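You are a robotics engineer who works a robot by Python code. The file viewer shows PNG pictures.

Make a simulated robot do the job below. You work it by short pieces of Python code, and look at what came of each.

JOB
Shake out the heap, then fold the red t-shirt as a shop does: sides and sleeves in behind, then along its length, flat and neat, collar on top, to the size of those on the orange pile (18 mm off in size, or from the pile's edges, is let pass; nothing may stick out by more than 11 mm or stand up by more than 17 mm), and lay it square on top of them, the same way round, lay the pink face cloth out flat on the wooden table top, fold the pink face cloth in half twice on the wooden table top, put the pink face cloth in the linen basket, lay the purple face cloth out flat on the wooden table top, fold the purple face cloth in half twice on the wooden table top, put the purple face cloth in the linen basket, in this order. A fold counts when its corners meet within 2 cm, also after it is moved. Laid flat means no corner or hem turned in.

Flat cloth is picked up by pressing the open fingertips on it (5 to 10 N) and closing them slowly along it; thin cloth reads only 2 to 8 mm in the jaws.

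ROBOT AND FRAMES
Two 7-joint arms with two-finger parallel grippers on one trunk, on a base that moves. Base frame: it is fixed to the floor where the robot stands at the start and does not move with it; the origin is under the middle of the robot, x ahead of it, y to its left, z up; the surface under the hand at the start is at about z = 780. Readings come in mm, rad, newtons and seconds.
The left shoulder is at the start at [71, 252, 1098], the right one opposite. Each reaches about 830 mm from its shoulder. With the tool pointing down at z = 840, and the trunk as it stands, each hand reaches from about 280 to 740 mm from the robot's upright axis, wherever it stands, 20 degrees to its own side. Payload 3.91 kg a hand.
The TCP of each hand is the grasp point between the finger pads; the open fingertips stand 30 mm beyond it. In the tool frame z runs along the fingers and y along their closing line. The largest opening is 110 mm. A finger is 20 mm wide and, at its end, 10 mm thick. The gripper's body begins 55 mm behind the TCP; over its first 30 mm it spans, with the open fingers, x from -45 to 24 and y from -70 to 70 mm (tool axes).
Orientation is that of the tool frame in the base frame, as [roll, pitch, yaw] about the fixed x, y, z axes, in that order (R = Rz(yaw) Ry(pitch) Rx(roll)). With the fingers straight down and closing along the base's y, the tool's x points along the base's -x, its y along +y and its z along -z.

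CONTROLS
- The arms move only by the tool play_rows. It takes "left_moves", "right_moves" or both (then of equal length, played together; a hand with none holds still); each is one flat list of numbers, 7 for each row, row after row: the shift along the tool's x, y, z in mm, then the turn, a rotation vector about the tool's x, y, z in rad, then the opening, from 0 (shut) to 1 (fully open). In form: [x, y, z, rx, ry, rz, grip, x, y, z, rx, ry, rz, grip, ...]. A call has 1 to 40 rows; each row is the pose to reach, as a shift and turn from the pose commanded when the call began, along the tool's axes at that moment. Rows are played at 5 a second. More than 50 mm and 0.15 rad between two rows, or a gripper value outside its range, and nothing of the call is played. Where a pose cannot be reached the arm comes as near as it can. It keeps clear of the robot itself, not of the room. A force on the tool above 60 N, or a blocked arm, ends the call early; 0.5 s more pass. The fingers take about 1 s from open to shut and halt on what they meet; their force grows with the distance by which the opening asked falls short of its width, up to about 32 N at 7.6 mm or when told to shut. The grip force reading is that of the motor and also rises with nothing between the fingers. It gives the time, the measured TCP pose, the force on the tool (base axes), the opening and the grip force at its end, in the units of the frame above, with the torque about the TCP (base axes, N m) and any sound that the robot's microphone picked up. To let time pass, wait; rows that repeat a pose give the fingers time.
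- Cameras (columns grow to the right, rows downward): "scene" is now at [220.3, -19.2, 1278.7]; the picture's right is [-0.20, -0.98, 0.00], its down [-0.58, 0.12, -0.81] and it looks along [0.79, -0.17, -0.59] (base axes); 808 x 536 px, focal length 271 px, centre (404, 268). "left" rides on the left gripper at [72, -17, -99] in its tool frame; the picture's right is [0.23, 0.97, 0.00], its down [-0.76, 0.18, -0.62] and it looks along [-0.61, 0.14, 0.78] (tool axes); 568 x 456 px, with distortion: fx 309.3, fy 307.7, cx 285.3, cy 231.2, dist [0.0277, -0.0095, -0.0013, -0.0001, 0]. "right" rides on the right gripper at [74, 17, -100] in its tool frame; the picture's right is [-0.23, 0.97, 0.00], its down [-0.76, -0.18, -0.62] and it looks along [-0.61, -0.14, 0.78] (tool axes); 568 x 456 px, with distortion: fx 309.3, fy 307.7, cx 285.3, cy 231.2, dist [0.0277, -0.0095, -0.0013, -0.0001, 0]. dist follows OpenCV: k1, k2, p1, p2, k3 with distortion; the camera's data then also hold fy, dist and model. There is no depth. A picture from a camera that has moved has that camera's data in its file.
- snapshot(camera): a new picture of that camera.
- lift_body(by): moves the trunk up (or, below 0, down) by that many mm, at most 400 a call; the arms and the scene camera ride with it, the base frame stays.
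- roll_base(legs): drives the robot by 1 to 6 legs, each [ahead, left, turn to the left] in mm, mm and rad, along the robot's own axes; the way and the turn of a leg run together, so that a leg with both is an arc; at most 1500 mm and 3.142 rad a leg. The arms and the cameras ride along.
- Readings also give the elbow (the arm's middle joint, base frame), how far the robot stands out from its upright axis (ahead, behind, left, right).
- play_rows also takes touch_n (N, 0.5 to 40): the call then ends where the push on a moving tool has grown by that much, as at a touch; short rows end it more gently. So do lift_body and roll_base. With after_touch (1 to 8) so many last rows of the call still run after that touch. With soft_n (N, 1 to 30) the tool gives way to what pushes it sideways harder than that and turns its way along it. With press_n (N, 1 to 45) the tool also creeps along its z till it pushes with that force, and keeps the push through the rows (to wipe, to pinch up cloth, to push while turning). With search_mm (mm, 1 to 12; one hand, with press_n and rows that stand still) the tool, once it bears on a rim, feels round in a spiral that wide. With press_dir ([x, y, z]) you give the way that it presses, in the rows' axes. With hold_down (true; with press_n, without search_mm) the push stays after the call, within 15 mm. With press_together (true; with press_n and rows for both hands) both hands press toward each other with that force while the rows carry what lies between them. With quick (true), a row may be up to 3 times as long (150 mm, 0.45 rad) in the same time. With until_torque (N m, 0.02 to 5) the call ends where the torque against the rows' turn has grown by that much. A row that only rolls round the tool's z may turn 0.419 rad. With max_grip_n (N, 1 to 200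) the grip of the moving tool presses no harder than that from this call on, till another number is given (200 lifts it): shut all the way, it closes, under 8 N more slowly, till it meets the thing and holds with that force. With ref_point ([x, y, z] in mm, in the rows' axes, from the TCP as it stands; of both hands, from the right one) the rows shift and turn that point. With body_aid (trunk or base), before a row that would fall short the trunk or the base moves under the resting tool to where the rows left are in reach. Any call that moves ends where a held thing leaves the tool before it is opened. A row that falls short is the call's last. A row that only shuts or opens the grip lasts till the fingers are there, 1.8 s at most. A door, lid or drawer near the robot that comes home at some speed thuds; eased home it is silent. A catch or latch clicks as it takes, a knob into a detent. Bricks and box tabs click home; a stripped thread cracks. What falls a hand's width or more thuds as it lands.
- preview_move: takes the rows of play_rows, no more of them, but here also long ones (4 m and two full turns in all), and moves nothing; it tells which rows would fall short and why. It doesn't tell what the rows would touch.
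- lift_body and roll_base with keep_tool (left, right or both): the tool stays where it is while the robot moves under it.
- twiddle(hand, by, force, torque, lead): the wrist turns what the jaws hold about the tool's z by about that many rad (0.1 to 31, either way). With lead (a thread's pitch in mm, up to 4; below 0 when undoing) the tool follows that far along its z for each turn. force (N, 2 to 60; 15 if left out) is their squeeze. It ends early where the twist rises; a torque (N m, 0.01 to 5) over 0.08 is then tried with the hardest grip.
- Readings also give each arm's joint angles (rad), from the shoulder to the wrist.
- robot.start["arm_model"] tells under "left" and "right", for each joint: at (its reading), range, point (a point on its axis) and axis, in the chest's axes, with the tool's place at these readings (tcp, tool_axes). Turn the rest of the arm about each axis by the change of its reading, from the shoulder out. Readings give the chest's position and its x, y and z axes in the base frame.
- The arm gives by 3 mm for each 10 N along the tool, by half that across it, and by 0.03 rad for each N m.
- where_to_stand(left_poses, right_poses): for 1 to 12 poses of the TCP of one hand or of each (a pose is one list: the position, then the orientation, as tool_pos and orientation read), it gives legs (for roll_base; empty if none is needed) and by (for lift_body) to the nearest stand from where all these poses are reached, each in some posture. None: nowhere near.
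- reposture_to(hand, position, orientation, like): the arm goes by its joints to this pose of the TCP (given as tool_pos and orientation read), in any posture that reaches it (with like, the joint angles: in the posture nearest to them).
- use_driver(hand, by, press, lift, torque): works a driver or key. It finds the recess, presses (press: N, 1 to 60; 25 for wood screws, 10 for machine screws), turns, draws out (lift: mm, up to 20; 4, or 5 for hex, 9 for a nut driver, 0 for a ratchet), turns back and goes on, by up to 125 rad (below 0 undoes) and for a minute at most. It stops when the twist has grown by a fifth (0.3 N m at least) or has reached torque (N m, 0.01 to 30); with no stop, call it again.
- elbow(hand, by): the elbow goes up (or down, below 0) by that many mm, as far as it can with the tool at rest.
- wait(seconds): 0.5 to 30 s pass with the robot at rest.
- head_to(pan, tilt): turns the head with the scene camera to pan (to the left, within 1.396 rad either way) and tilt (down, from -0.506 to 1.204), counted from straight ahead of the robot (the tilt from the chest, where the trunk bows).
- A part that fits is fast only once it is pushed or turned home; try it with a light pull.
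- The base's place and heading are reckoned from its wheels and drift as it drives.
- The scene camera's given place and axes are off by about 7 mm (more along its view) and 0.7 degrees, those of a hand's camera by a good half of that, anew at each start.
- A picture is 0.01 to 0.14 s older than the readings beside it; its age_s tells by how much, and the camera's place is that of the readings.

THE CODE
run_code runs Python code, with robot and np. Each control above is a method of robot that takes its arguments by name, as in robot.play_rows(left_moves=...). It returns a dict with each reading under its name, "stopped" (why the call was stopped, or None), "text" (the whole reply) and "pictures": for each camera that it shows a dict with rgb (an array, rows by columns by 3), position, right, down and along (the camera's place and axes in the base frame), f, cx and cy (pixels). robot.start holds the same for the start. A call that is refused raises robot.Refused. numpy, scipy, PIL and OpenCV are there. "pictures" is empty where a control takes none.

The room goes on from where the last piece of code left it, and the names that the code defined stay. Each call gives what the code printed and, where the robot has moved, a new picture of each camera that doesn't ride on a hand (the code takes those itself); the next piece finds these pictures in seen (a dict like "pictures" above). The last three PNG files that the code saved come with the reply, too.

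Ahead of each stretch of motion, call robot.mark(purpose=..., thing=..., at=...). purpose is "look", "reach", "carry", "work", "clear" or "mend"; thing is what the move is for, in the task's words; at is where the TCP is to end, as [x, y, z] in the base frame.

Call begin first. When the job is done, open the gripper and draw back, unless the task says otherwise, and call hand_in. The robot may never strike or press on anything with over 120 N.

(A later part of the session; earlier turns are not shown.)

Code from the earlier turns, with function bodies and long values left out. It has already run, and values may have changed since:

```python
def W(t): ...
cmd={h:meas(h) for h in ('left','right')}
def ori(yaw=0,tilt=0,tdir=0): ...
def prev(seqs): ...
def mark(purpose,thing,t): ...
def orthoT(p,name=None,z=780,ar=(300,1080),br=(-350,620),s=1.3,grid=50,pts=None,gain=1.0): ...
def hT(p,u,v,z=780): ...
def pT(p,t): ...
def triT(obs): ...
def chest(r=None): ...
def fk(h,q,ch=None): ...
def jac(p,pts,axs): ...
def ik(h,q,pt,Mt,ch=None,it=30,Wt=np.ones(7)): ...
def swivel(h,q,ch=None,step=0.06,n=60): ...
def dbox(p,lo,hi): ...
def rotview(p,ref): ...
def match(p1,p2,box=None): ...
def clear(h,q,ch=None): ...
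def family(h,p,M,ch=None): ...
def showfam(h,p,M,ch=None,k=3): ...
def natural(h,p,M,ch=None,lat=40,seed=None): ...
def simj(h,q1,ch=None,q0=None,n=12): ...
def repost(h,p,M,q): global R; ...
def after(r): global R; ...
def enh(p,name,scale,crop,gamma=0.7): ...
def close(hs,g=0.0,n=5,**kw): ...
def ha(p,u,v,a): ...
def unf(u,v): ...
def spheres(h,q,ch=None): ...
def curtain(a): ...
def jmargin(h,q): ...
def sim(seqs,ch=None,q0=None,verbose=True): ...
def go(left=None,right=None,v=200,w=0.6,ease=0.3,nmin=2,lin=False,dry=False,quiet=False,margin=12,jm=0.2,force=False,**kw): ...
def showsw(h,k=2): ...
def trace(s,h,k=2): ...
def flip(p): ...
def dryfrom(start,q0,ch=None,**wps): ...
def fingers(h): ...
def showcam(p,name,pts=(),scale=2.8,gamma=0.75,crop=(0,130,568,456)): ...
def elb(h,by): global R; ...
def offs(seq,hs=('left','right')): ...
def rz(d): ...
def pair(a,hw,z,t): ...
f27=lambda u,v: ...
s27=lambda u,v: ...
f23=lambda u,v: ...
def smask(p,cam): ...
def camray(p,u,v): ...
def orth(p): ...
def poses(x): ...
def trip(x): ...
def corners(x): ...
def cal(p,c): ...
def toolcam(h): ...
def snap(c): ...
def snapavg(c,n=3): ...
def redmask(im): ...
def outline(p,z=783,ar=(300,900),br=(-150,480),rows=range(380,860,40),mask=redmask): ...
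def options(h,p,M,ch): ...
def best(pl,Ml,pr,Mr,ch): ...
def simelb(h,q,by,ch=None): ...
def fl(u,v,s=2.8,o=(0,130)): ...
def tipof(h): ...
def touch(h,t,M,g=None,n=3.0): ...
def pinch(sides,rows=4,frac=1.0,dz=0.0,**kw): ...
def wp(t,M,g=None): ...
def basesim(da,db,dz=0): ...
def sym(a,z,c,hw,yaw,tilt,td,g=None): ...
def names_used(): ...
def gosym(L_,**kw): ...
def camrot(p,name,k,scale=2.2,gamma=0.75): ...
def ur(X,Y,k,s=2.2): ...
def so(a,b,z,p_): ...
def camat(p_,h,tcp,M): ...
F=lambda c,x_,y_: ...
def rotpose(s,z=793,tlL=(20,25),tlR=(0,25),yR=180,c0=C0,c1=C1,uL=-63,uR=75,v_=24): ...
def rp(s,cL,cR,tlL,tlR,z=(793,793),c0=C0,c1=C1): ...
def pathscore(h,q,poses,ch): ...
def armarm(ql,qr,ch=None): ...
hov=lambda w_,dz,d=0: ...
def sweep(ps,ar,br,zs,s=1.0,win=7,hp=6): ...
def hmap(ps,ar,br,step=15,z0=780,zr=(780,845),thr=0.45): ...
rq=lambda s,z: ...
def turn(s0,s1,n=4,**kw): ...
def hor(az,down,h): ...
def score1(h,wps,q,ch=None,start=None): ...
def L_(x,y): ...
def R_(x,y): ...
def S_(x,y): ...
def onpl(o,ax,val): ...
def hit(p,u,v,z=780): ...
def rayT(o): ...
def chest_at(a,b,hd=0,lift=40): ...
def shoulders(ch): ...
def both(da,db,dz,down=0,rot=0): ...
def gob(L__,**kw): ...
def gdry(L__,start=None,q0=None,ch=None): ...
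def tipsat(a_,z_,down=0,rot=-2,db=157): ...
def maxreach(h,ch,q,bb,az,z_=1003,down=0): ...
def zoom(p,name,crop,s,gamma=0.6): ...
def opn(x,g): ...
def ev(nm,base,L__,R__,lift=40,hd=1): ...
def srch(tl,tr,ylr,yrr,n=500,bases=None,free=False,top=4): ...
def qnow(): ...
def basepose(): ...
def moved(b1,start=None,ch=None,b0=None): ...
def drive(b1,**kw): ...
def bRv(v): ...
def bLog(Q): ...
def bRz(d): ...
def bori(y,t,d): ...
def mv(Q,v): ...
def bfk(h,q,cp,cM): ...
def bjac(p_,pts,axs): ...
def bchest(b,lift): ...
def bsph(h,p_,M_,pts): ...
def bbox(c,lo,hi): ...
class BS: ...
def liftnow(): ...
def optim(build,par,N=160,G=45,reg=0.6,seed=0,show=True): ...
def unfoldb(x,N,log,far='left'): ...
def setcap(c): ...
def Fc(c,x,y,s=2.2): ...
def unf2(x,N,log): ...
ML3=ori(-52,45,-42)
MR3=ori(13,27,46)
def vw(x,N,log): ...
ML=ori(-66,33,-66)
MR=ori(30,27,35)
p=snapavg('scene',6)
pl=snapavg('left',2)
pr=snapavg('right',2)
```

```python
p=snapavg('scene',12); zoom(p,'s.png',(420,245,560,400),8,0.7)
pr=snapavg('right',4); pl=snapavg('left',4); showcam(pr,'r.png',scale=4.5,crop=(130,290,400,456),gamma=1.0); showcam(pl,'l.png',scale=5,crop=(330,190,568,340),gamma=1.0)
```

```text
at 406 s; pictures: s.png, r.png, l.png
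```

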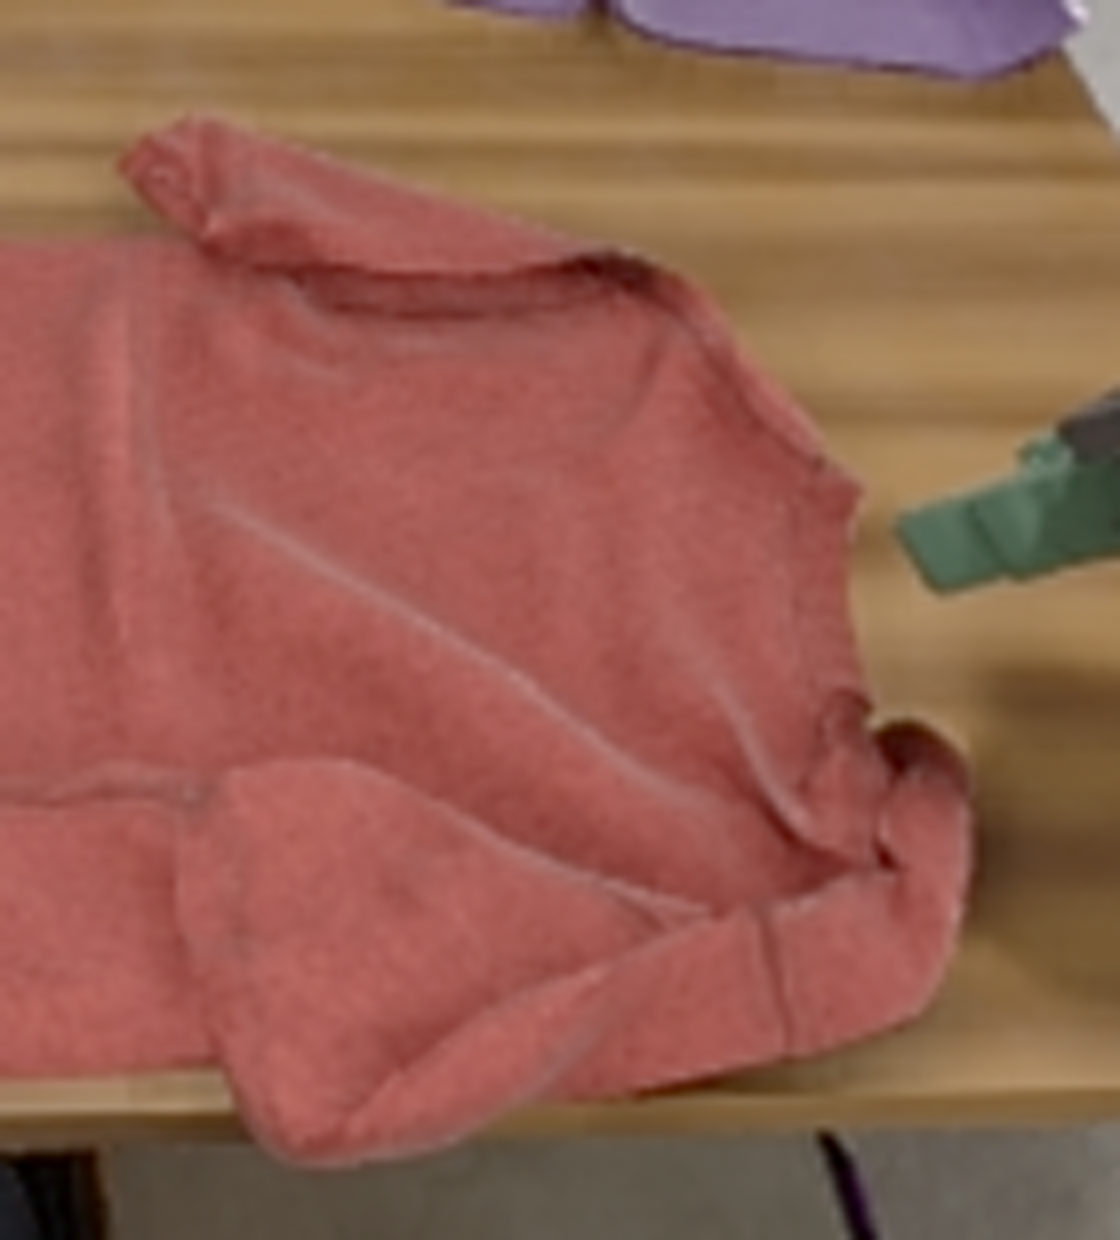

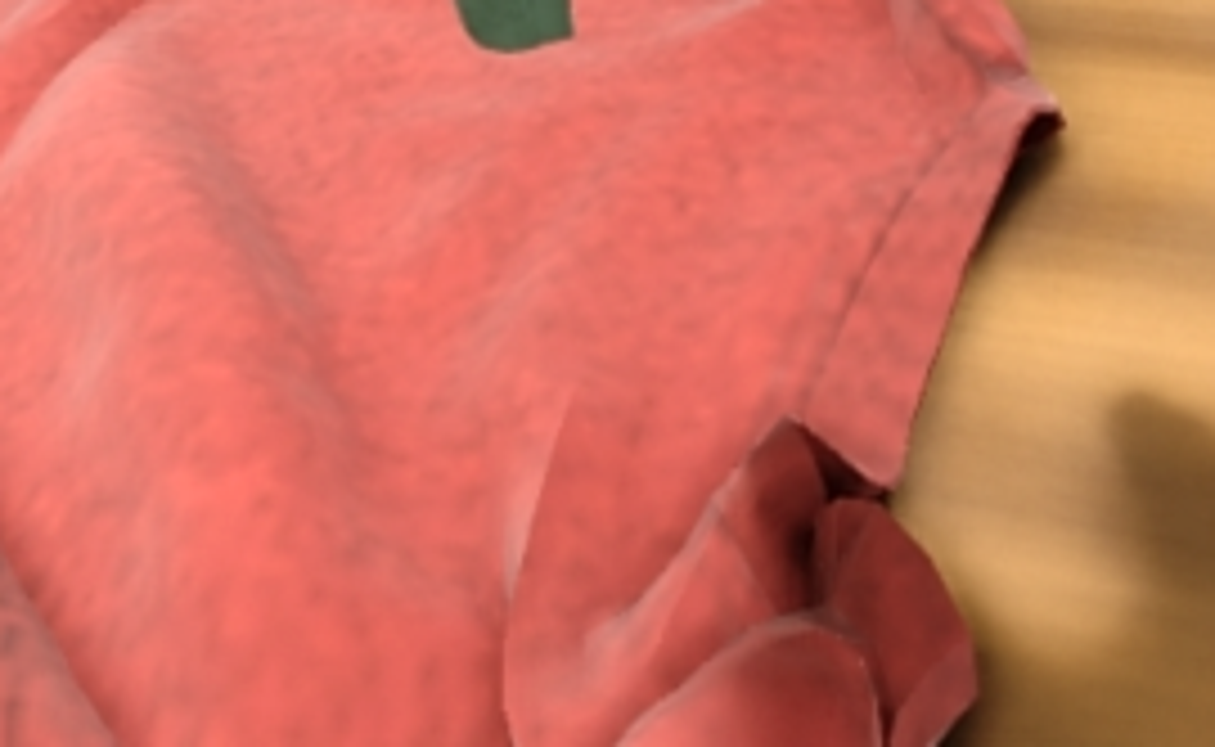

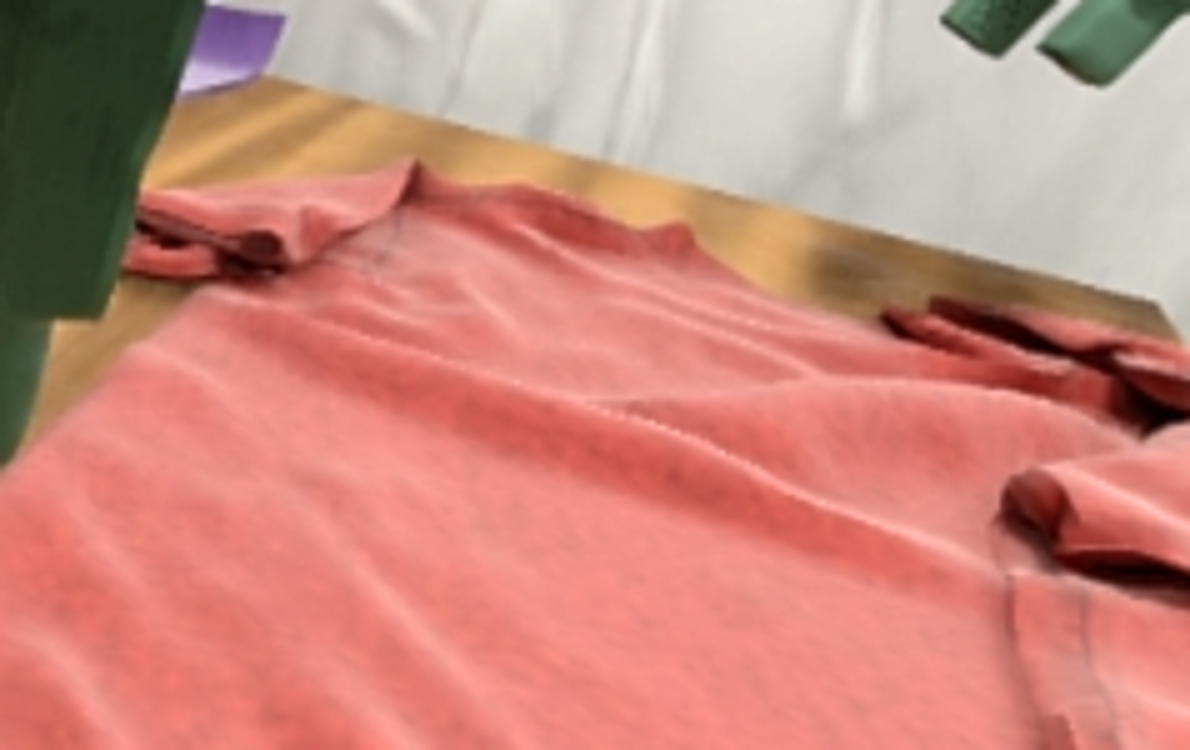

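```python
def sides(x,N,log):
    s=BS(N,log=log); s.base((x['a'],x['b'],x['h']),lift=x['lf']); s.terms=s.terms[1:]
    o1=(x['y1'],x['t1'],x['y1']); o2=(x['y2'],x['t2'],x['d2'])
    s.move(None,((340,0,850),o1),n=4); s.terms=s.terms[2:]; s.move(None,((338,0,790),o1),n=2)
    s.move(None,((420,-20,860),o2),n=3); s.move(None,((520,-60,805),o2),n=2); s.move(None,((540,-60,860),o2),n=1)
    s.base((x['a2'],x['b2'],x['h2']))
    oL=(x['yl'],x['tl'],x['yl']); oR=(x['yr'],x['tr'],x['yr'])
    s.move(((598,278,850),oL),((603,-10,850),oR),n=4); s.move(((598,278,787),oL),((603,-10,792),oR),n=2)
    s.move(((520,278,865),oL),((540,-55,915),oR),n=2); s.base((x['a2']-x['back'],x['b2'],x['h2']),keep=True)
    oL=(x['yl2'],x['tl2'],x['dl2']); oR=(x['yr2'],x['tr2'],x['dr2'])
    s.move(((440,278,850),oL),((450,-65,875),oR),n=3); s.move(((380,278,803),oL),((385,-65,808),oR),n=2)
    return s
par=dict(a=(-100,-220,-40),b=(118,70,140),h=(0,-10,3),lf=(41,20,110),y1=(80,50,100),t1=(20,0,35),y2=(30,10,70),t2=(25,0,40),d2=(60,20,180),a2=(-60,-200,0),b2=(118,70,140),h2=(0,-6,4),
 yl=(-80,-95,-50),tl=(20,0,38),yr=(80,50,95),tr=(20,0,38),back=(60,0,180),yl2=(-85,-100,-55),tl2=(22,0,38),dl2=(-30,-90,10),yr2=(70,40,110),tr2=(22,0,38),dr2=(30,-10,90))
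xs=optim(sides,par,N=200,G=50,reg=0.5)
```

```text
score 25.2 min 30.5 {'a': -99.0, 'b': 118.0, 'h': 0.0, 'lf': 110.0, 'y1': 79.0, 't1': 20.0, 'y2': 30.0, 't2': 25.0, 'd2': 62.0, 'a2': -35.0, 'b2': 121.0, 'h2': 1.0, 'yl': -77.0, 'tl': 26.0, 'yr': 77.0, 'tr': 21.0, 'back': 59.0, 'yl2': -85.0, 'tl2': 22.0, 'dl2': -30.0, 'yr2': 71.0, 'tr2': 21.0, 'dr2': 28.0}
  base {'ljm': 23, 'rwall': 19} Lelb [ 192.  458. 1031.] Relb [  76. -382. 1049.] tips [530. 341. 954.] [ 394. -154.  954.]
  move {'ljm': 30, 'rwall': 38} Lelb [ 192.  458. 1031.] Relb [ 124. -302. 1005.] tips [530. 341. 954.] [340.   0. 850.]
  move {'ljm': 30} Lelb [ 192.  458. 1031.] Relb [ 109. -295.  987.] tips [530. 341. 954.] [338.  -0. 790.]
  move {'ljm': 30} Lelb [ 192.  458. 1031.] Relb [ 131. -277.  993.] tips [530. 341. 954.] [420. -20. 860.]
  move {'ljm': 30} Lelb [ 192.  458. 1031.] Relb [ 181. -230. 1020.] tips [530. 341. 954.] [520. -60. 805.]
  move {'ljm': 30} Lelb [ 192.  458. 1031.] Relb [ 200. -227. 1046.] tips [530. 341. 954.] [540. -60. 860.]
  base {'ljm': 30} Lelb [ 250.  466. 1031.] Relb [ 270. -219. 1046.] tips [590. 355. 954.] [607. -46. 860.]
  move {'ljm': 38} Lelb [ 270.  408. 1041.] Relb [ 292. -183. 1070.] tips [598. 278. 850.] [603. -10. 850.]
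  move {'ljm': 39} Lelb [ 275.  393. 1047.] Relb [ 292. -157. 1062.] tips [598. 278. 787.] [603. -10. 792.]
  move {'ljm': 30, 'lik': 38, 'rik': 35} Lelb [210. 441. 977.] Relb [ 254. -271. 1056.] tips [520. 278. 865.] [540. -55. 915.]
  base {'ljm': 40} Lelb [ 196.  420. 1022.] Relb [ 230. -226. 1086.] tips [520. 278. 865.] [540. -55. 915.]
  move {} Lelb [113. 460. 952.] Relb [ 153. -304. 1030.] tips [440. 278. 850.] [450. -65. 875.]
  move {'lwall': 36} Lelb [ 56. 476. 926.] Relb [ 103. -326. 1003.] tips [380. 278. 803.] [385. -65. 808.]
at 406 s; pictures: none, as the robot has not moved
```

```python
b0=basepose(); e_=1e-3
par.update(a=(b0[0],b0[0]-e_,b0[0]+e_),b=(b0[1],b0[1]-e_,b0[1]+e_),h=(b0[2],b0[2]-e_,b0[2]+e_),a2=(b0[0],b0[0]-e_,b0[0]+e_),b2=(b0[1],b0[1]-e_,b0[1]+e_),h2=(b0[2],b0[2]-e_,b0[2]+e_),back=(0,-e_,e_),lf=(110,60,135))
xs=optim(sides,par,N=200,G=40,reg=0.5)
```

```text
score 28.2 min 31.8 {'a': -55.55, 'b': 119.96, 'h': -0.25, 'lf': 116.0, 'y1': 78.0, 't1': 19.0, 'y2': 30.0, 't2': 26.0, 'd2': 56.0, 'a2': -55.55, 'b2': 119.96, 'h2': -0.25, 'yl': -65.0, 'tl': 26.0, 'yr': 60.0, 'tr': 30.0, 'back': 0.0, 'yl2': -79.0, 'tl2': 19.0, 'dl2': -36.0, 'yr2': 72.0, 'tr2': 23.0, 'dr2': 30.0}
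  base {'ljm': 23, 'rwall': 20} Lelb [ 236.  458. 1040.] Relb [ 116. -380. 1055.] tips [574. 340. 960.] [ 437. -155.  960.]
  move {'ljm': 31, 'rwall': 35} Lelb [ 236.  458. 1040.] Relb [ 143. -314. 1005.] tips [574. 340. 960.] [340.  -0. 850.]
  move {'ljm': 31} Lelb [ 236.  458. 1040.] Relb [ 127. -308.  988.] tips [574. 340. 960.] [338.  -0. 790.]
  move {'ljm': 31} Lelb [ 236.  458. 1040.] Relb [ 138. -295.  987.] tips [574. 340. 960.] [420. -20. 860.]
  move {'ljm': 31} Lelb [ 236.  458. 1040.] Relb [ 182. -260. 1001.] tips [574. 340. 960.] [520. -60. 805.]
  move {'ljm': 31} Lelb [ 236.  458. 1040.] Relb [ 203. -259. 1024.] tips [574. 340. 960.] [540. -60. 860.]
  base {'ljm': 31} Lelb [ 236.  458. 1040.] Relb [ 203. -259. 1024.] tips [574. 340. 960.] [540. -60. 860.]
  move {'ljm': 43} Lelb [ 251.  401. 1045.] Relb [ 252. -192. 1058.] tips [598. 278. 850.] [603. -10. 850.]
  move {'ljm': 34} Lelb [ 257.  386. 1052.] Relb [ 253. -165. 1053.] tips [598. 278. 787.] [603. -10. 792.]
  move {'lik': 29, 'rik': 34} Lelb [190. 433. 980.] Relb [ 210. -278. 1046.] tips [520. 278. 865.] [540. -55. 915.]
  base {} Lelb [190. 433. 980.] Relb [ 210. -278. 1046.] tips [520. 278. 865.] [540. -55. 915.]
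  move {'ljm': 33} Lelb [133. 465. 947.] Relb [ 160. -323. 1027.] tips [440. 278. 850.] [450. -65. 875.]
  move {'ljm': 40, 'lwall': 31} Lelb [ 73. 481. 925.] Relb [ 109. -341. 1005.] tips [380. 278. 803.] [385. -65. 808.]
at 406 s; pictures: none, as the robot has not moved
```

```python
mark('mend','red t-shirt',(335,-10,880))
after(robot.lift_body(by=78))
MR=ori(80,19,80)
go(right=[wp((338,-8,852),MR,0.36)],v=170,w=0.7,jm=0.18)
pr=snapavg('right',3); showcam(pr,'r.png',[(330,0,790),(350,0,790),(330,20,790)],scale=2.2,crop=(0,0,568,456),gamma=0.9)
p=snapavg('scene',4); orthoT(p,'o.png',z=790,s=3,ar=(280,560),br=(-220,100),grid=20,gain=1.3);
```

```text
t 407.4 stopped None
  left [568.1 359.3 985.1] z [ 0.22 -0.5  -0.84] y [ 0.91  0.4  -0.  ] w 32.0 gf 0.0 F [0.4 0.1 0.3] elb [ 233.  479. 1053.] q [ 1.13  0.35 -0.31  1.17  0.98 -1.63 -0.91]
  right [ 428.6 -158.1  987.7] z [ 0.37  0.26 -0.89] y [-0.51  0.86  0.04] w 33.5 gf 0.1 F [0.4 0.4 0.2] elb [ 120. -379. 1061.] q [ 0.85  0.88 -0.54  1.99  1.06 -1.46  0.18]
base [-55.55 119.96] -0.004 [670.0, 280.0, 420.0, 580.0] chest [ -47.46  120.73 1235.6 ] [ 0.97  0.   -0.25] [-484.0, 30.0]
  sim right ikerr 0.1 jm 0.53 j6 {'curtain': (28, 'elbow')} q [ 0.84  0.68 -0.9   2.    1.02 -1.48 -0.39] elb [ 140. -321. 1013.]
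right joints allow a turn about the tool's z of: [3.84, -2.793]|stops so far: 6
t 410.1 stopped None
  left [568.  359.4 987.5] z [ 0.22 -0.5  -0.84] y [0.91 0.4  0.  ] w 32.0 gf 0.1 F [ 0.6 -0.4 -0.6] elb [ 233.  479. 1053.] q [ 1.14  0.35 -0.31  1.17  0.98 -1.63 -0.91]
  right [337.1 -17.6 881.9] z [ 0.06  0.32 -0.95] y [-0.99  0.17 -0.01] w 39.5 gf 0.1 F [0.3 0.2 0.2] elb [ 142. -320. 1014.] q [ 0.85  0.68 -0.91  2.    1.02 -1.48 -0.39]
at 410 s; pictures: scene, r.png, o.png
```

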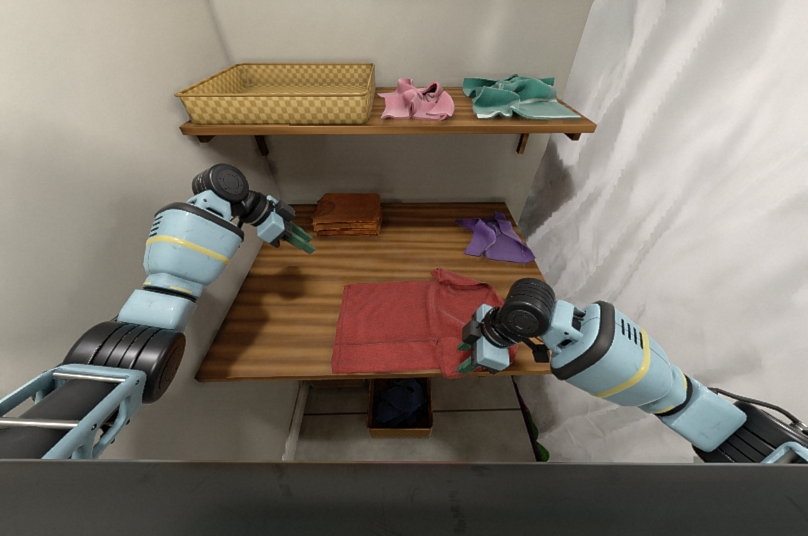

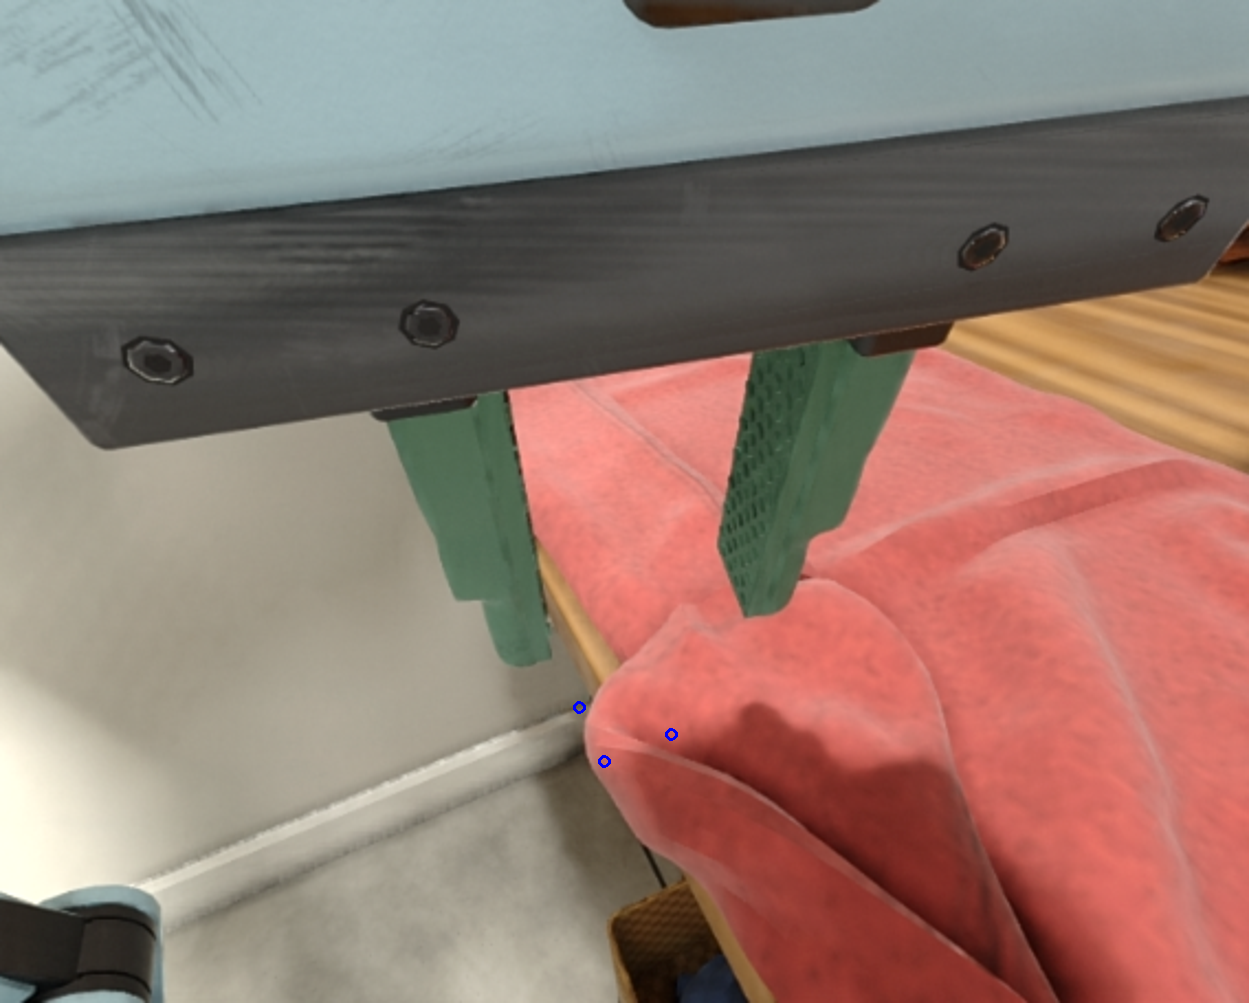

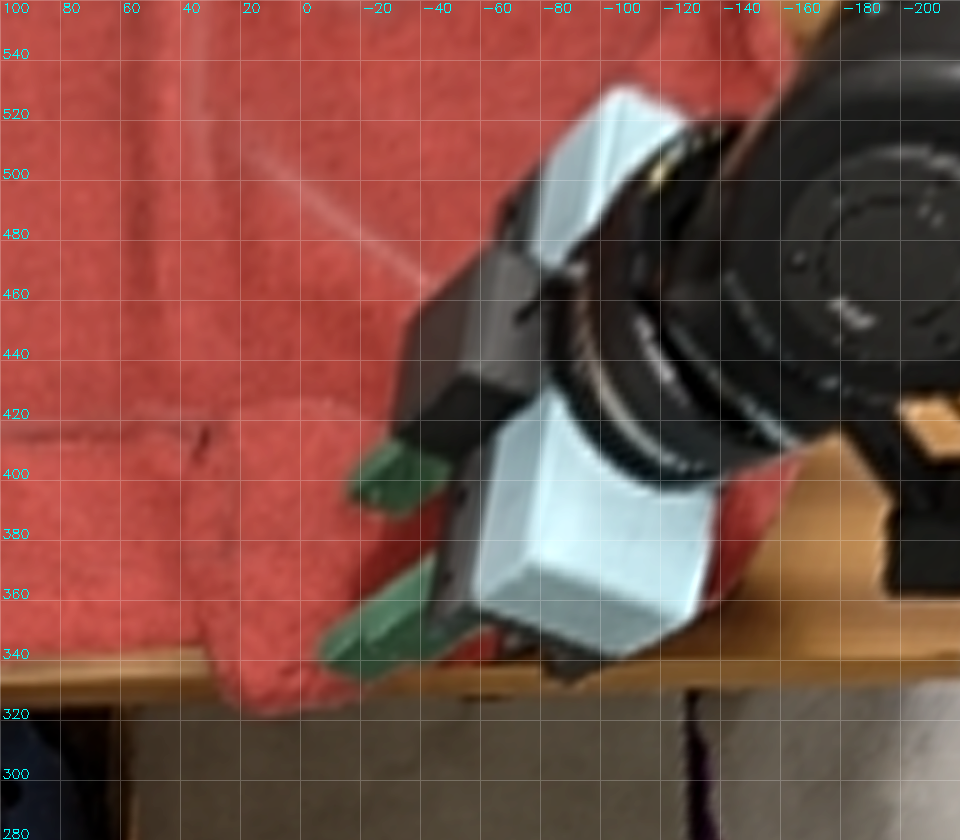

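```python
mark('mend','red t-shirt',(340,0,815))
go(right=[wp((326,8,812),MR,0.33)],v=90,quiet=True,margin=5)
touch('right',(326,8,778),MR,n=3.5)
pinch({'right':-1},rows=4,quiet=True)
t_=tipof('right'); print(t_)
go(right=[wp(t_+[6,-2,25],MR,0),wp((368,-5,845),ori(68,20,74),0)],v=80,margin=5)
pr=snapavg('right',3); showcam(pr,'r.png',scale=2.2,gamma=0.9)
```

```text
right joints allow a turn about the tool's z of: [4.014, -2.793]|stops so far: 6
right joints allow a turn about the tool's z of: [3.84, -2.793]|stops so far: 6|stopped in row 7 (right hand): the force on the tool changed by as much as was asked; the commanded pose now lies on the row's line, as far along as the tool got
right touch at [327.69   7.95 789.23] F [0.1 0.3 2. ] True
right joints allow a turn about the tool's z of: [4.014, -2.793]|stops so far: 6
[344.09   5.06 789.23]
  sim right ikerr 0.2 jm 0.55 j6 {} q [ 0.84  0.62 -0.87  1.91  0.98 -1.46 -0.26] elb [ 146. -306. 1006.]
right joints allow a turn about the tool's z of: [4.014, -2.967]|stops so far: 6
t 416.2 stopped None
  left [568.1 359.8 987.8] z [ 0.22 -0.5  -0.84] y [0.91 0.4  0.  ] w 32.0 gf 0.1 F [ 0.4 -0.6 -0.4] elb [ 233.  479. 1053.] q [ 1.14  0.35 -0.31  1.17  0.98 -1.63 -0.91]
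  right [364.5 -15.6 872.6] z [ 0.1   0.33 -0.94] y [-0.93  0.37  0.03] w 2.5 gf 5.0 F [ 0.1  0.3 -0.2] elb [ 145. -308. 1006.] q [ 0.84  0.63 -0.87  1.91  0.97 -1.46 -0.26]
at 416 s; pictures: scene, r.png
```

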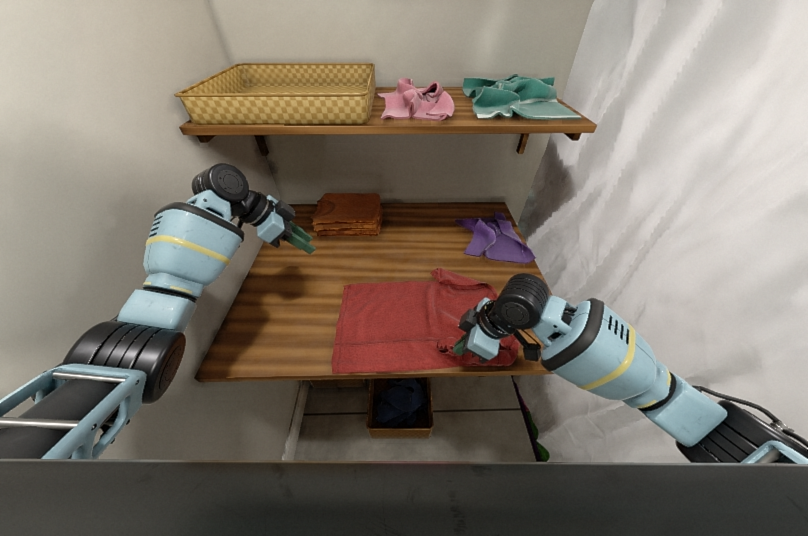

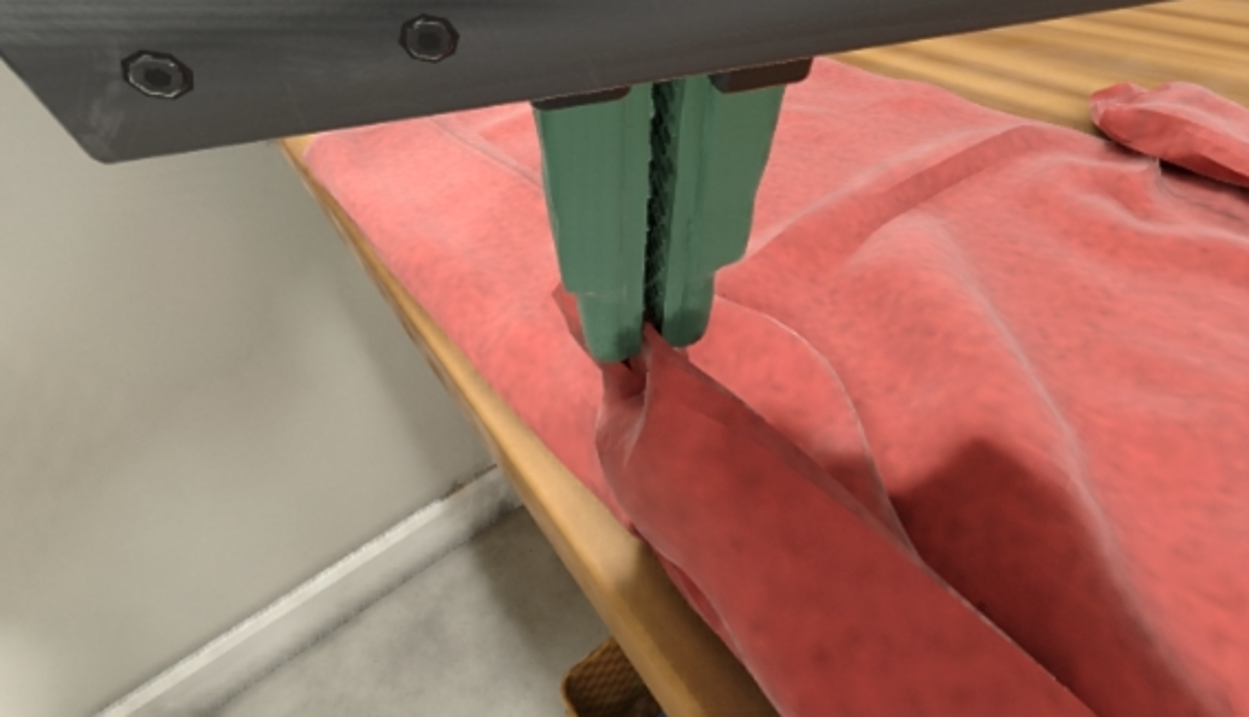

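```python
mark('mend','red t-shirt',(500,-60,845))
go(right=[wp((420,-22,866),ori(52,22,66),0),wp((478,-44,852),ori(38,24,58),0),wp((510,-55,822),ori(32,26,56),0)],v=90,margin=5)
pr=snapavg('right',3); showcam(pr,'r.png',scale=2.2,gamma=0.9)
p=snapavg('scene',6); orthoT(p,'o.png',z=790,s=3,ar=(300,700),br=(-220,120),grid=20,gain=1.3);
```

```text
sim right ikerr 0.1 jm 0.54 j6 {} q [ 0.92  0.48 -0.71  1.4   0.96 -1.28 -0.06] elb [ 178. -269. 1007.]
right joints allow a turn about the tool's z of: [3.665, -3.142]|stops so far: 6
t 418.8 stopped None
  left [568.1 359.8 987.9] z [ 0.22 -0.5  -0.84] y [0.91 0.4  0.  ] w 32.0 gf 0.0 F [ 0.4 -0.6 -0.1] elb [ 233.  479. 1053.] q [ 1.14  0.35 -0.31  1.17  0.98 -1.63 -0.91]
  right [502.7 -66.5 849. ] z [ 0.25  0.36 -0.9 ] y [-0.55  0.81  0.18] w 2.5 gf 5.4 F [-0.1  0.1  0.2] elb [ 178. -269. 1006.] q [ 0.92  0.48 -0.7   1.4   0.96 -1.28 -0.06]
at 419 s; pictures: scene, r.png, o.png
```

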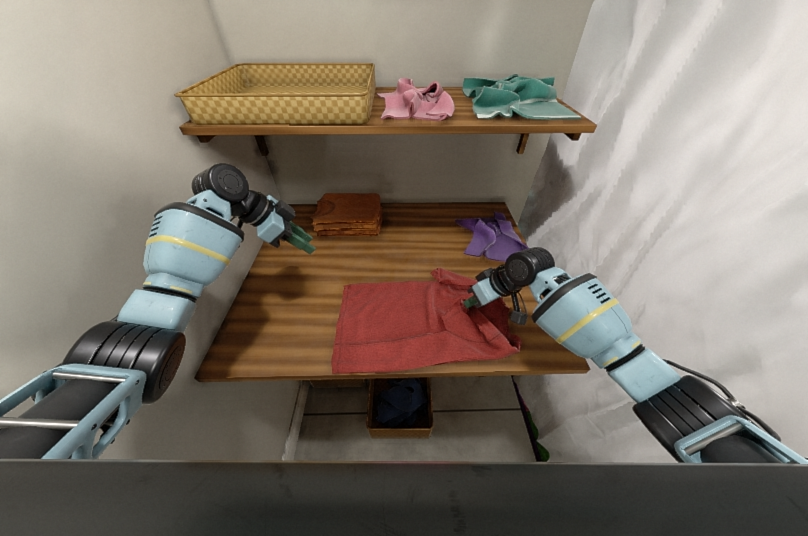

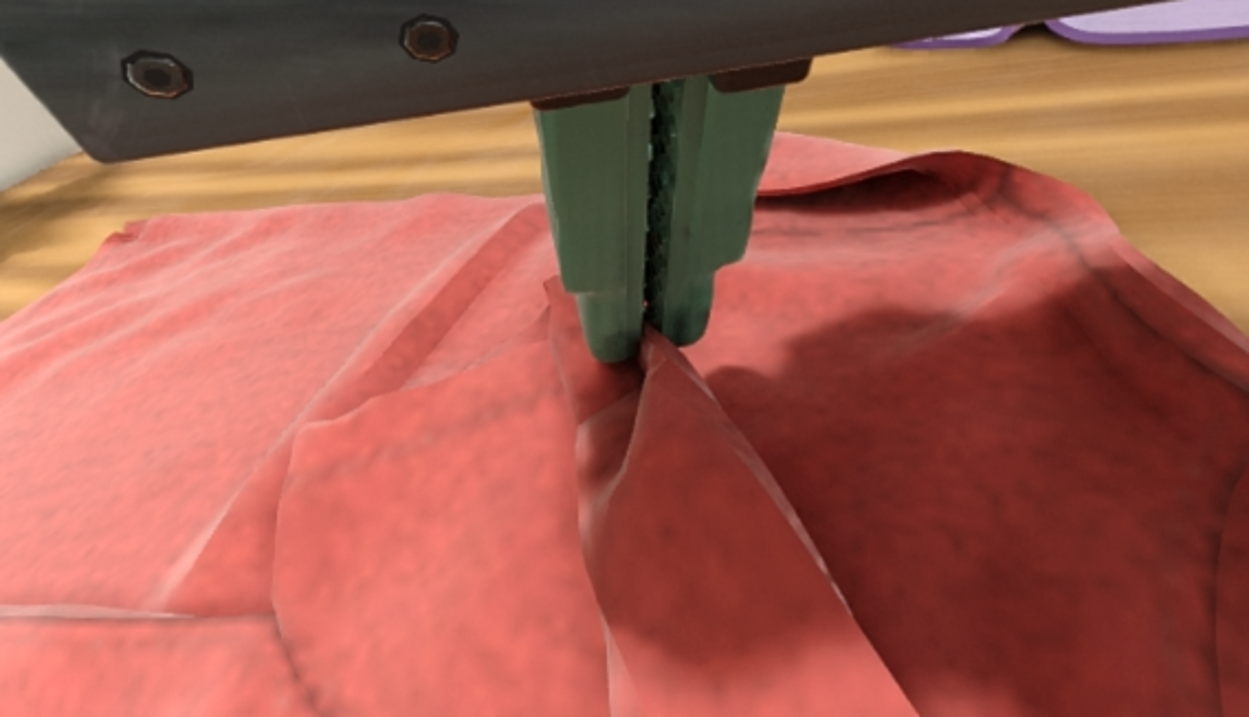

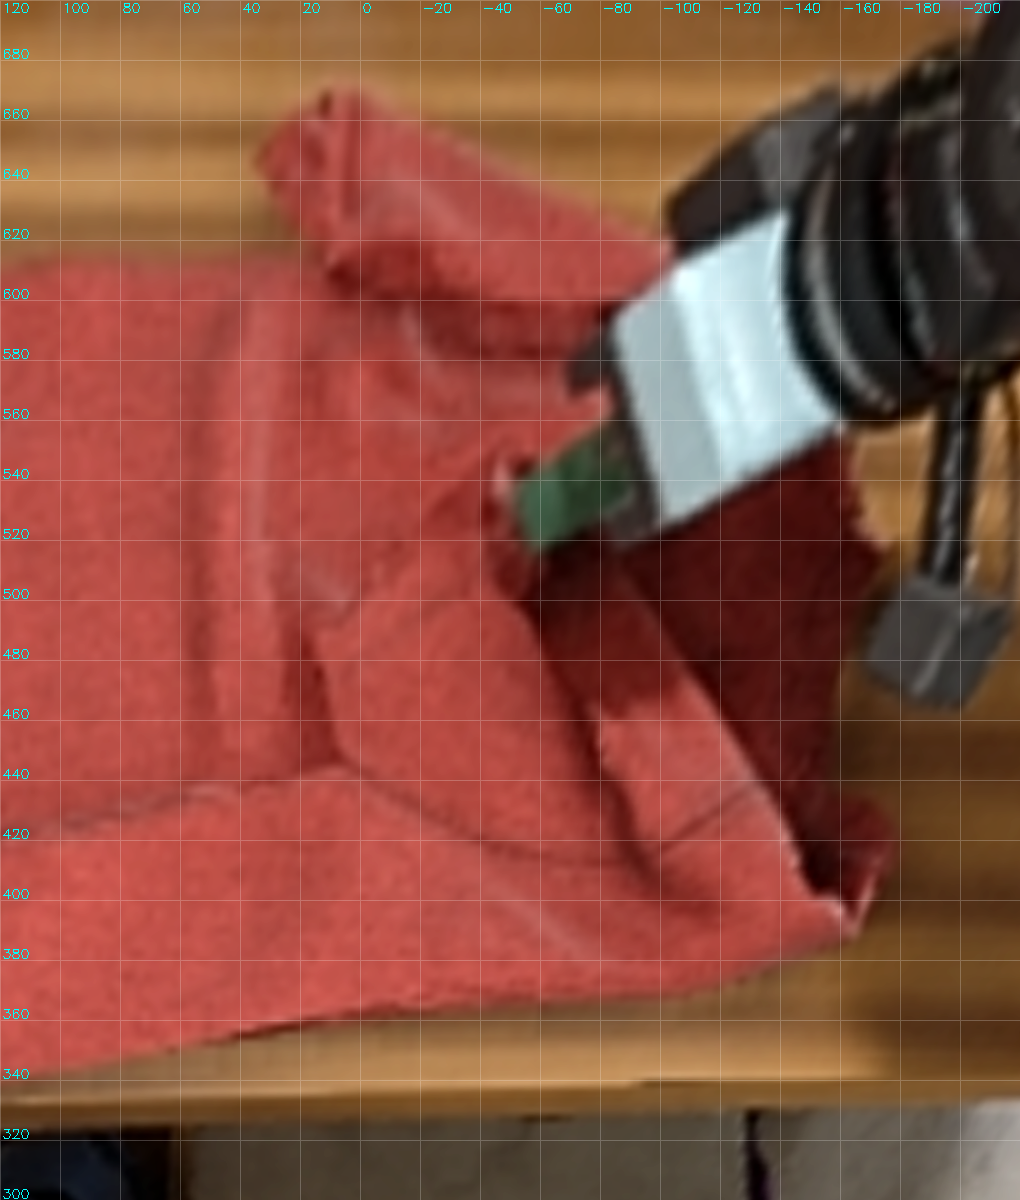

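```python
mark('mend','red t-shirt',(595,-25,880))
M_=cmd['right'][1]
go(right=[wp((505,-64,803),M_,0),wp((505,-64,801),M_,0.15),wp((510,-68,815),M_,0.2),wp((525,-66,845),M_,0.25)],v=50,margin=5,quiet=True)
ML=ori(-68,26,-68); MR=ori(68,30,68)
go(right=[wp((590,-25,855),MR,0.33)],left=[wp((596,290,850),ML,0.33)],v=150)
pr=snapavg('right',3); showcam(pr,'r.png',[(600,-10,795),(620,-10,795)],scale=2.4,gamma=0.9); pl=snapavg('left',3); showcam(pl,'l.png',[(600,275,783)],scale=2,gamma=0.9)
p=snapavg('scene',6); orthoT(p,'o.png',z=788,s=2.2,ar=(300,720),br=(-220,330),grid=20,gain=1.3);
```

```text
right joints allow a turn about the tool's z of: [3.84, -2.967]|stops so far: 6
  sim left ikerr 0.2 jm 0.39 j6 {'wall': (36, 'elbow')} q [ 1.19  0.17 -0.45  0.76  0.85 -1.39 -1.05] elb [ 254.  418. 1059.]
  sim right ikerr 0.2 jm 0.67 j4 {} q [ 1.21  0.29 -0.76  0.87  1.16 -1.25 -0.93] elb [ 251. -206. 1063.]
  arm-arm 304
left joints allow a turn about the tool's z of: [1.92, -4.363]|right joints allow a turn about the tool's z of: [4.538, -2.094]|stops so far: 6
t 422.9 stopped None
  left [590.9 302.3 879.1] z [ 0.17 -0.4  -0.9 ] y [0.93 0.37 0.01] w 35.0 gf 0.0 F [ 0.4 -0.5 -0.4] elb [ 253.  420. 1057.] q [ 1.18  0.18 -0.45  0.78  0.85 -1.39 -1.03]
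  right [583.8 -39.2 881.3] z [ 0.19  0.46 -0.87] y [-0.93  0.37 -0.  ] w 35.5 gf 0.1 F [ 0.2  0.1 -0.1] elb [ 250. -206. 1062.] q [ 1.21  0.29 -0.74  0.87  1.15 -1.26 -0.93]
at 423 s; pictures: scene, r.png, l.png, o.png
```

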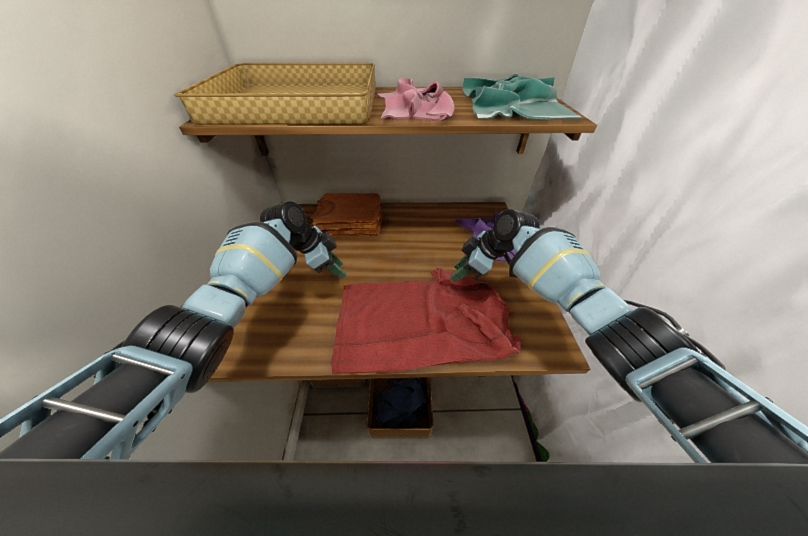

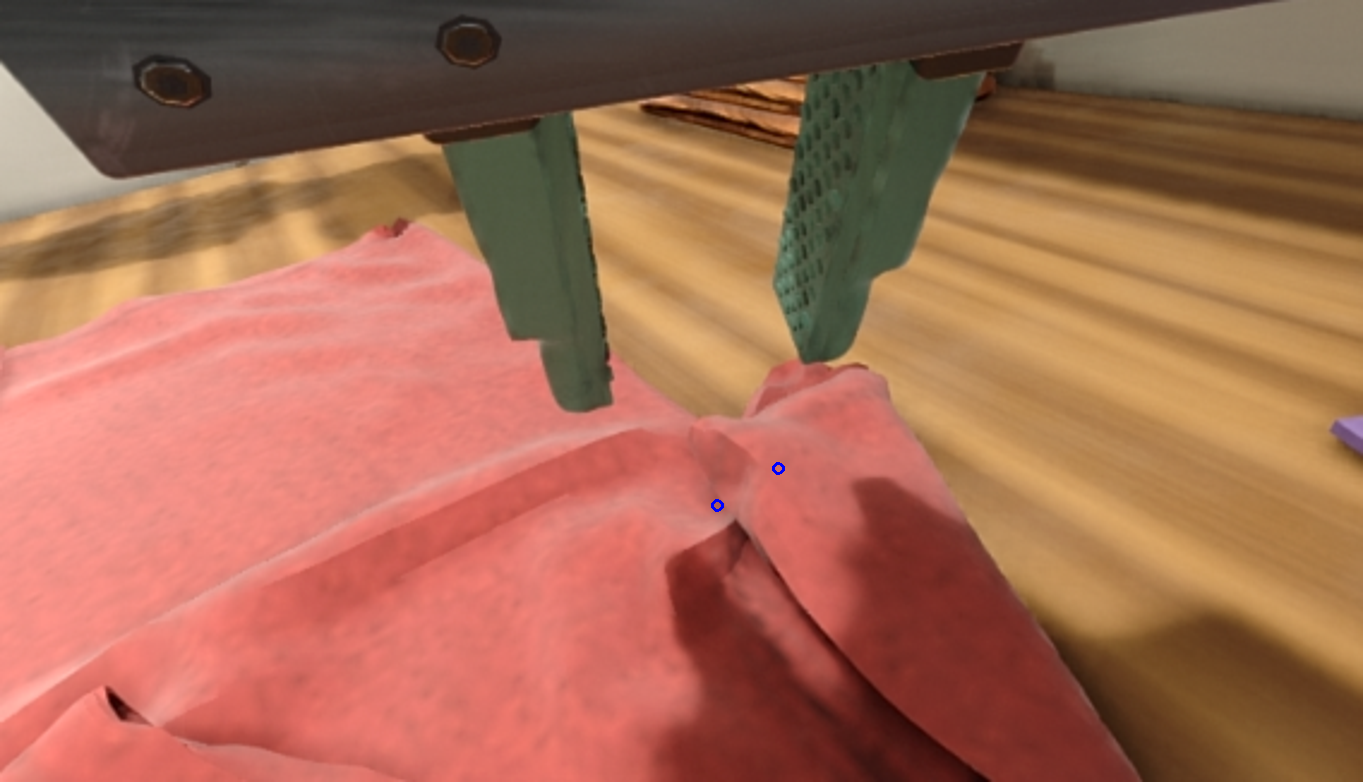

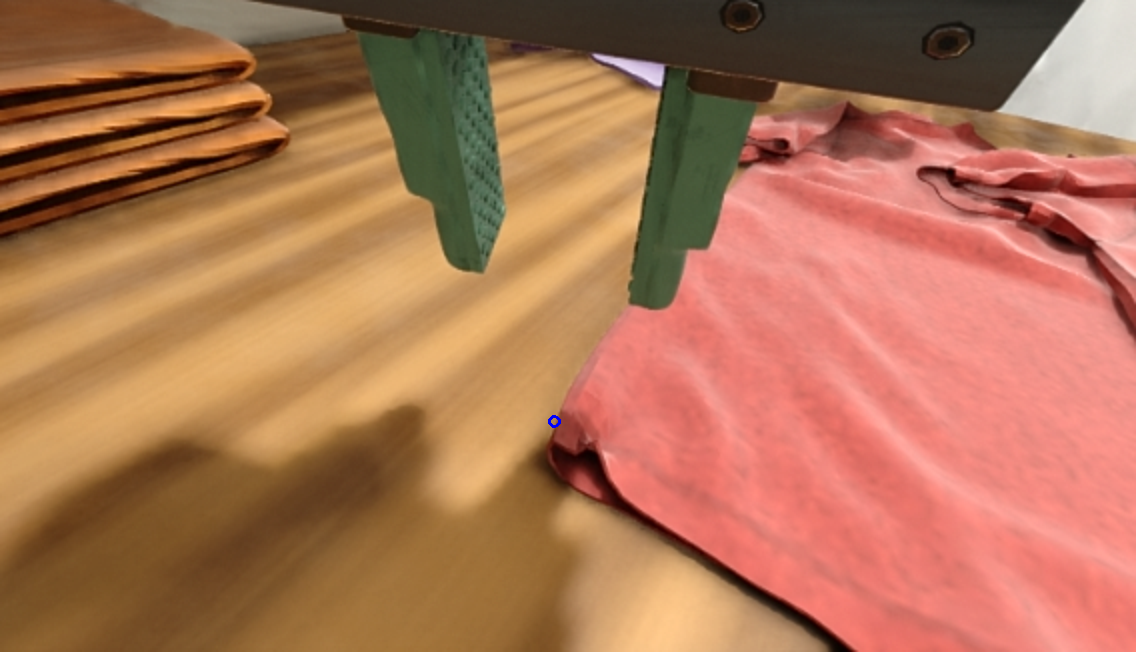

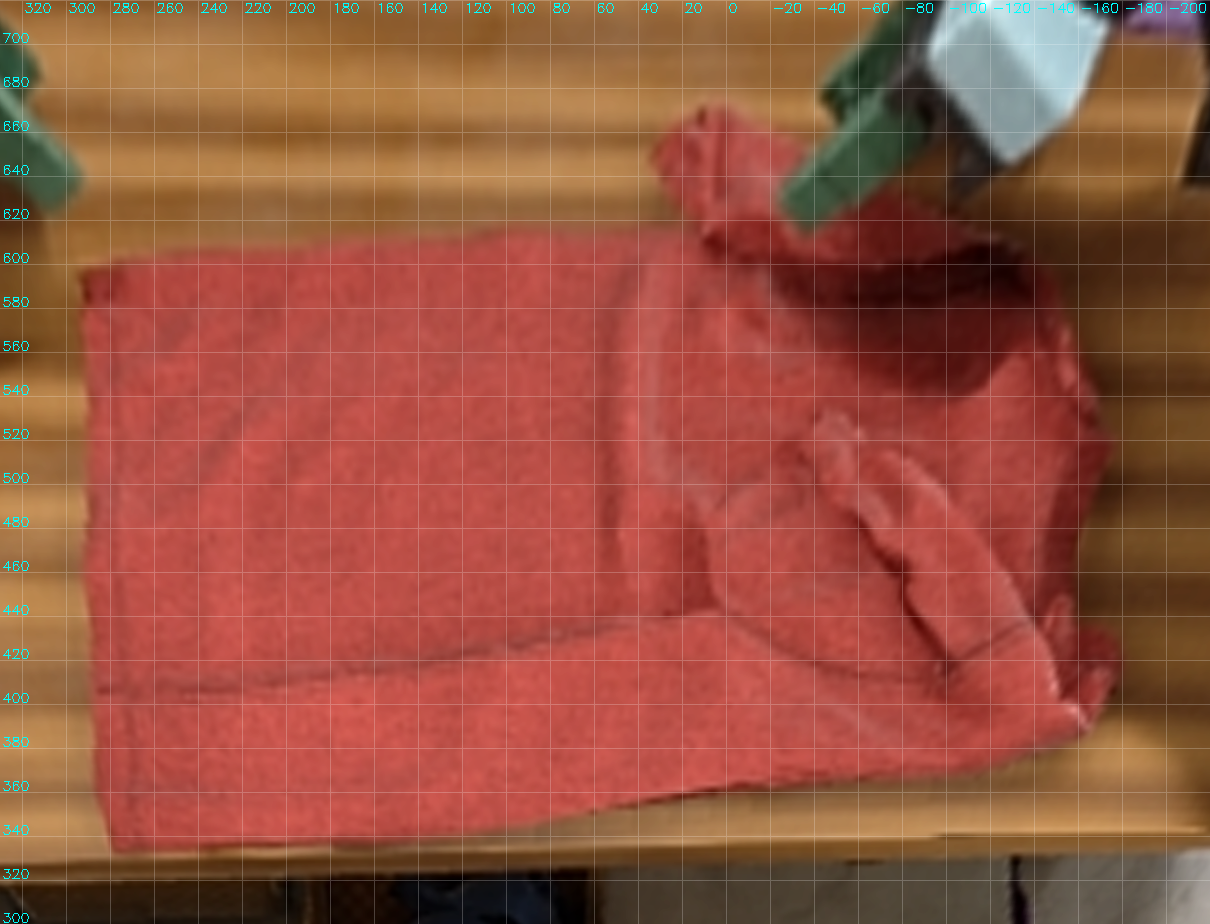

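```python
def Fs(c,x,y,s,o=(0,130)): return (c,567-((x+0.5)/s-0.5+o[0]),455-((y+0.5)/s-0.5+o[1]))
def So(a_,b_,z_=788): return (p,)+tuple(pT(p,(a_,b_,z_)))
print('lip corner',triT([Fs(pr,697,425,2.4),So(608,11)]),triT([Fs(pr,697,425,2.4),Fs(pl,787,146,2)]))
print('outer corner',triT([Fs(pr,865,367,2.4),So(670,10)]))
for x,y in ((740,523),(790,590),(860,675),(960,760)): print((x,y),[onpl(Fs(pr,x,y,2.4),2,z_)[:2] for z_ in (790,797,804)])
print([ (b_,[onpl(So(a_,b_),2,z_)[:2] for z_ in (790,797,804)]) for a_,b_ in ((600,-15),(601,-40),(600,-60),(600,-80))])
hmap([pr,p],(570,670),(-100,30),step=10,zr=(780,825),thr=0.3)
showcam(pl,'l.png',scale=7,crop=(340,165,500,250),gamma=0.8)
```

```text
lip corner (array([606.9,  12.6, 797. ]), [5.1, 5.1]) (array([605.5,   8.5, 802.9]), [2.9, 2.9])
outer corner (array([670.8,  10. , 791.1]), [2.7, 2.7])
(740, 523) [array([603.5, -14.2]), array([599.6, -20.2]), array([595.6, -26.3])]
(790, 590) [array([600. , -36.8]), array([596.2, -41.7]), array([592.4, -46.6])]
(860, 675) [array([597.4, -60. ]), array([593.7, -63.7]), array([590.1, -67.5])]
(960, 760) [array([599.4, -81.1]), array([595.7, -83.8]), array([591.9, -86.5])]
[(-15, [array([598.3, -14.6]), array([592.3, -13.1]), array([586.3, -11.6])]), (-40, [array([599.3, -39.5]), array([593.3, -37.7]), array([587.3, -35.9])]), (-60, [array([598.3, -59.4]), array([592.3, -57.4]), array([586.3, -55.4])]), (-80, [array([598.3, -79.4]), array([592.3, -77.1]), array([586.3, -74.9])])]
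        30   20   10    0  -10  -20  -30  -40  -50  -60  -70  -80  -90 -100
 670     .    .    .    .    .    8    7    .    .    .   37    .    .    .
 660     .    .    .    .    .   10   10    .    .    .    .    .    .    .
 650     3    4   15   14    .    .   14    .    .    .    .    .    .    .
 640     3   15   15   14   24    .    .    .    .    .    .    .    .    .
 630     .    .   23   23   23    .   25   25    .    .    .    .    .    .
 620     .    .    .    .   42    .   26   26   26    .    .    .    .    .
 610     .    .    6    .    4    .    .    9    9    7    5    .    .    .
 600     .    .   28   28   27   12   11    9    9    5    .    .    .    .
 590    15    .   28   29    .   16    .   37    3    .    .    .    .    .
 580     .    .   43    .   16   17   17   37   37   30    .    .    .    .
 570     .   26   19    .   33   17   18   38   40    .    .    .    .    .
at 423 s; pictures: l.png
```

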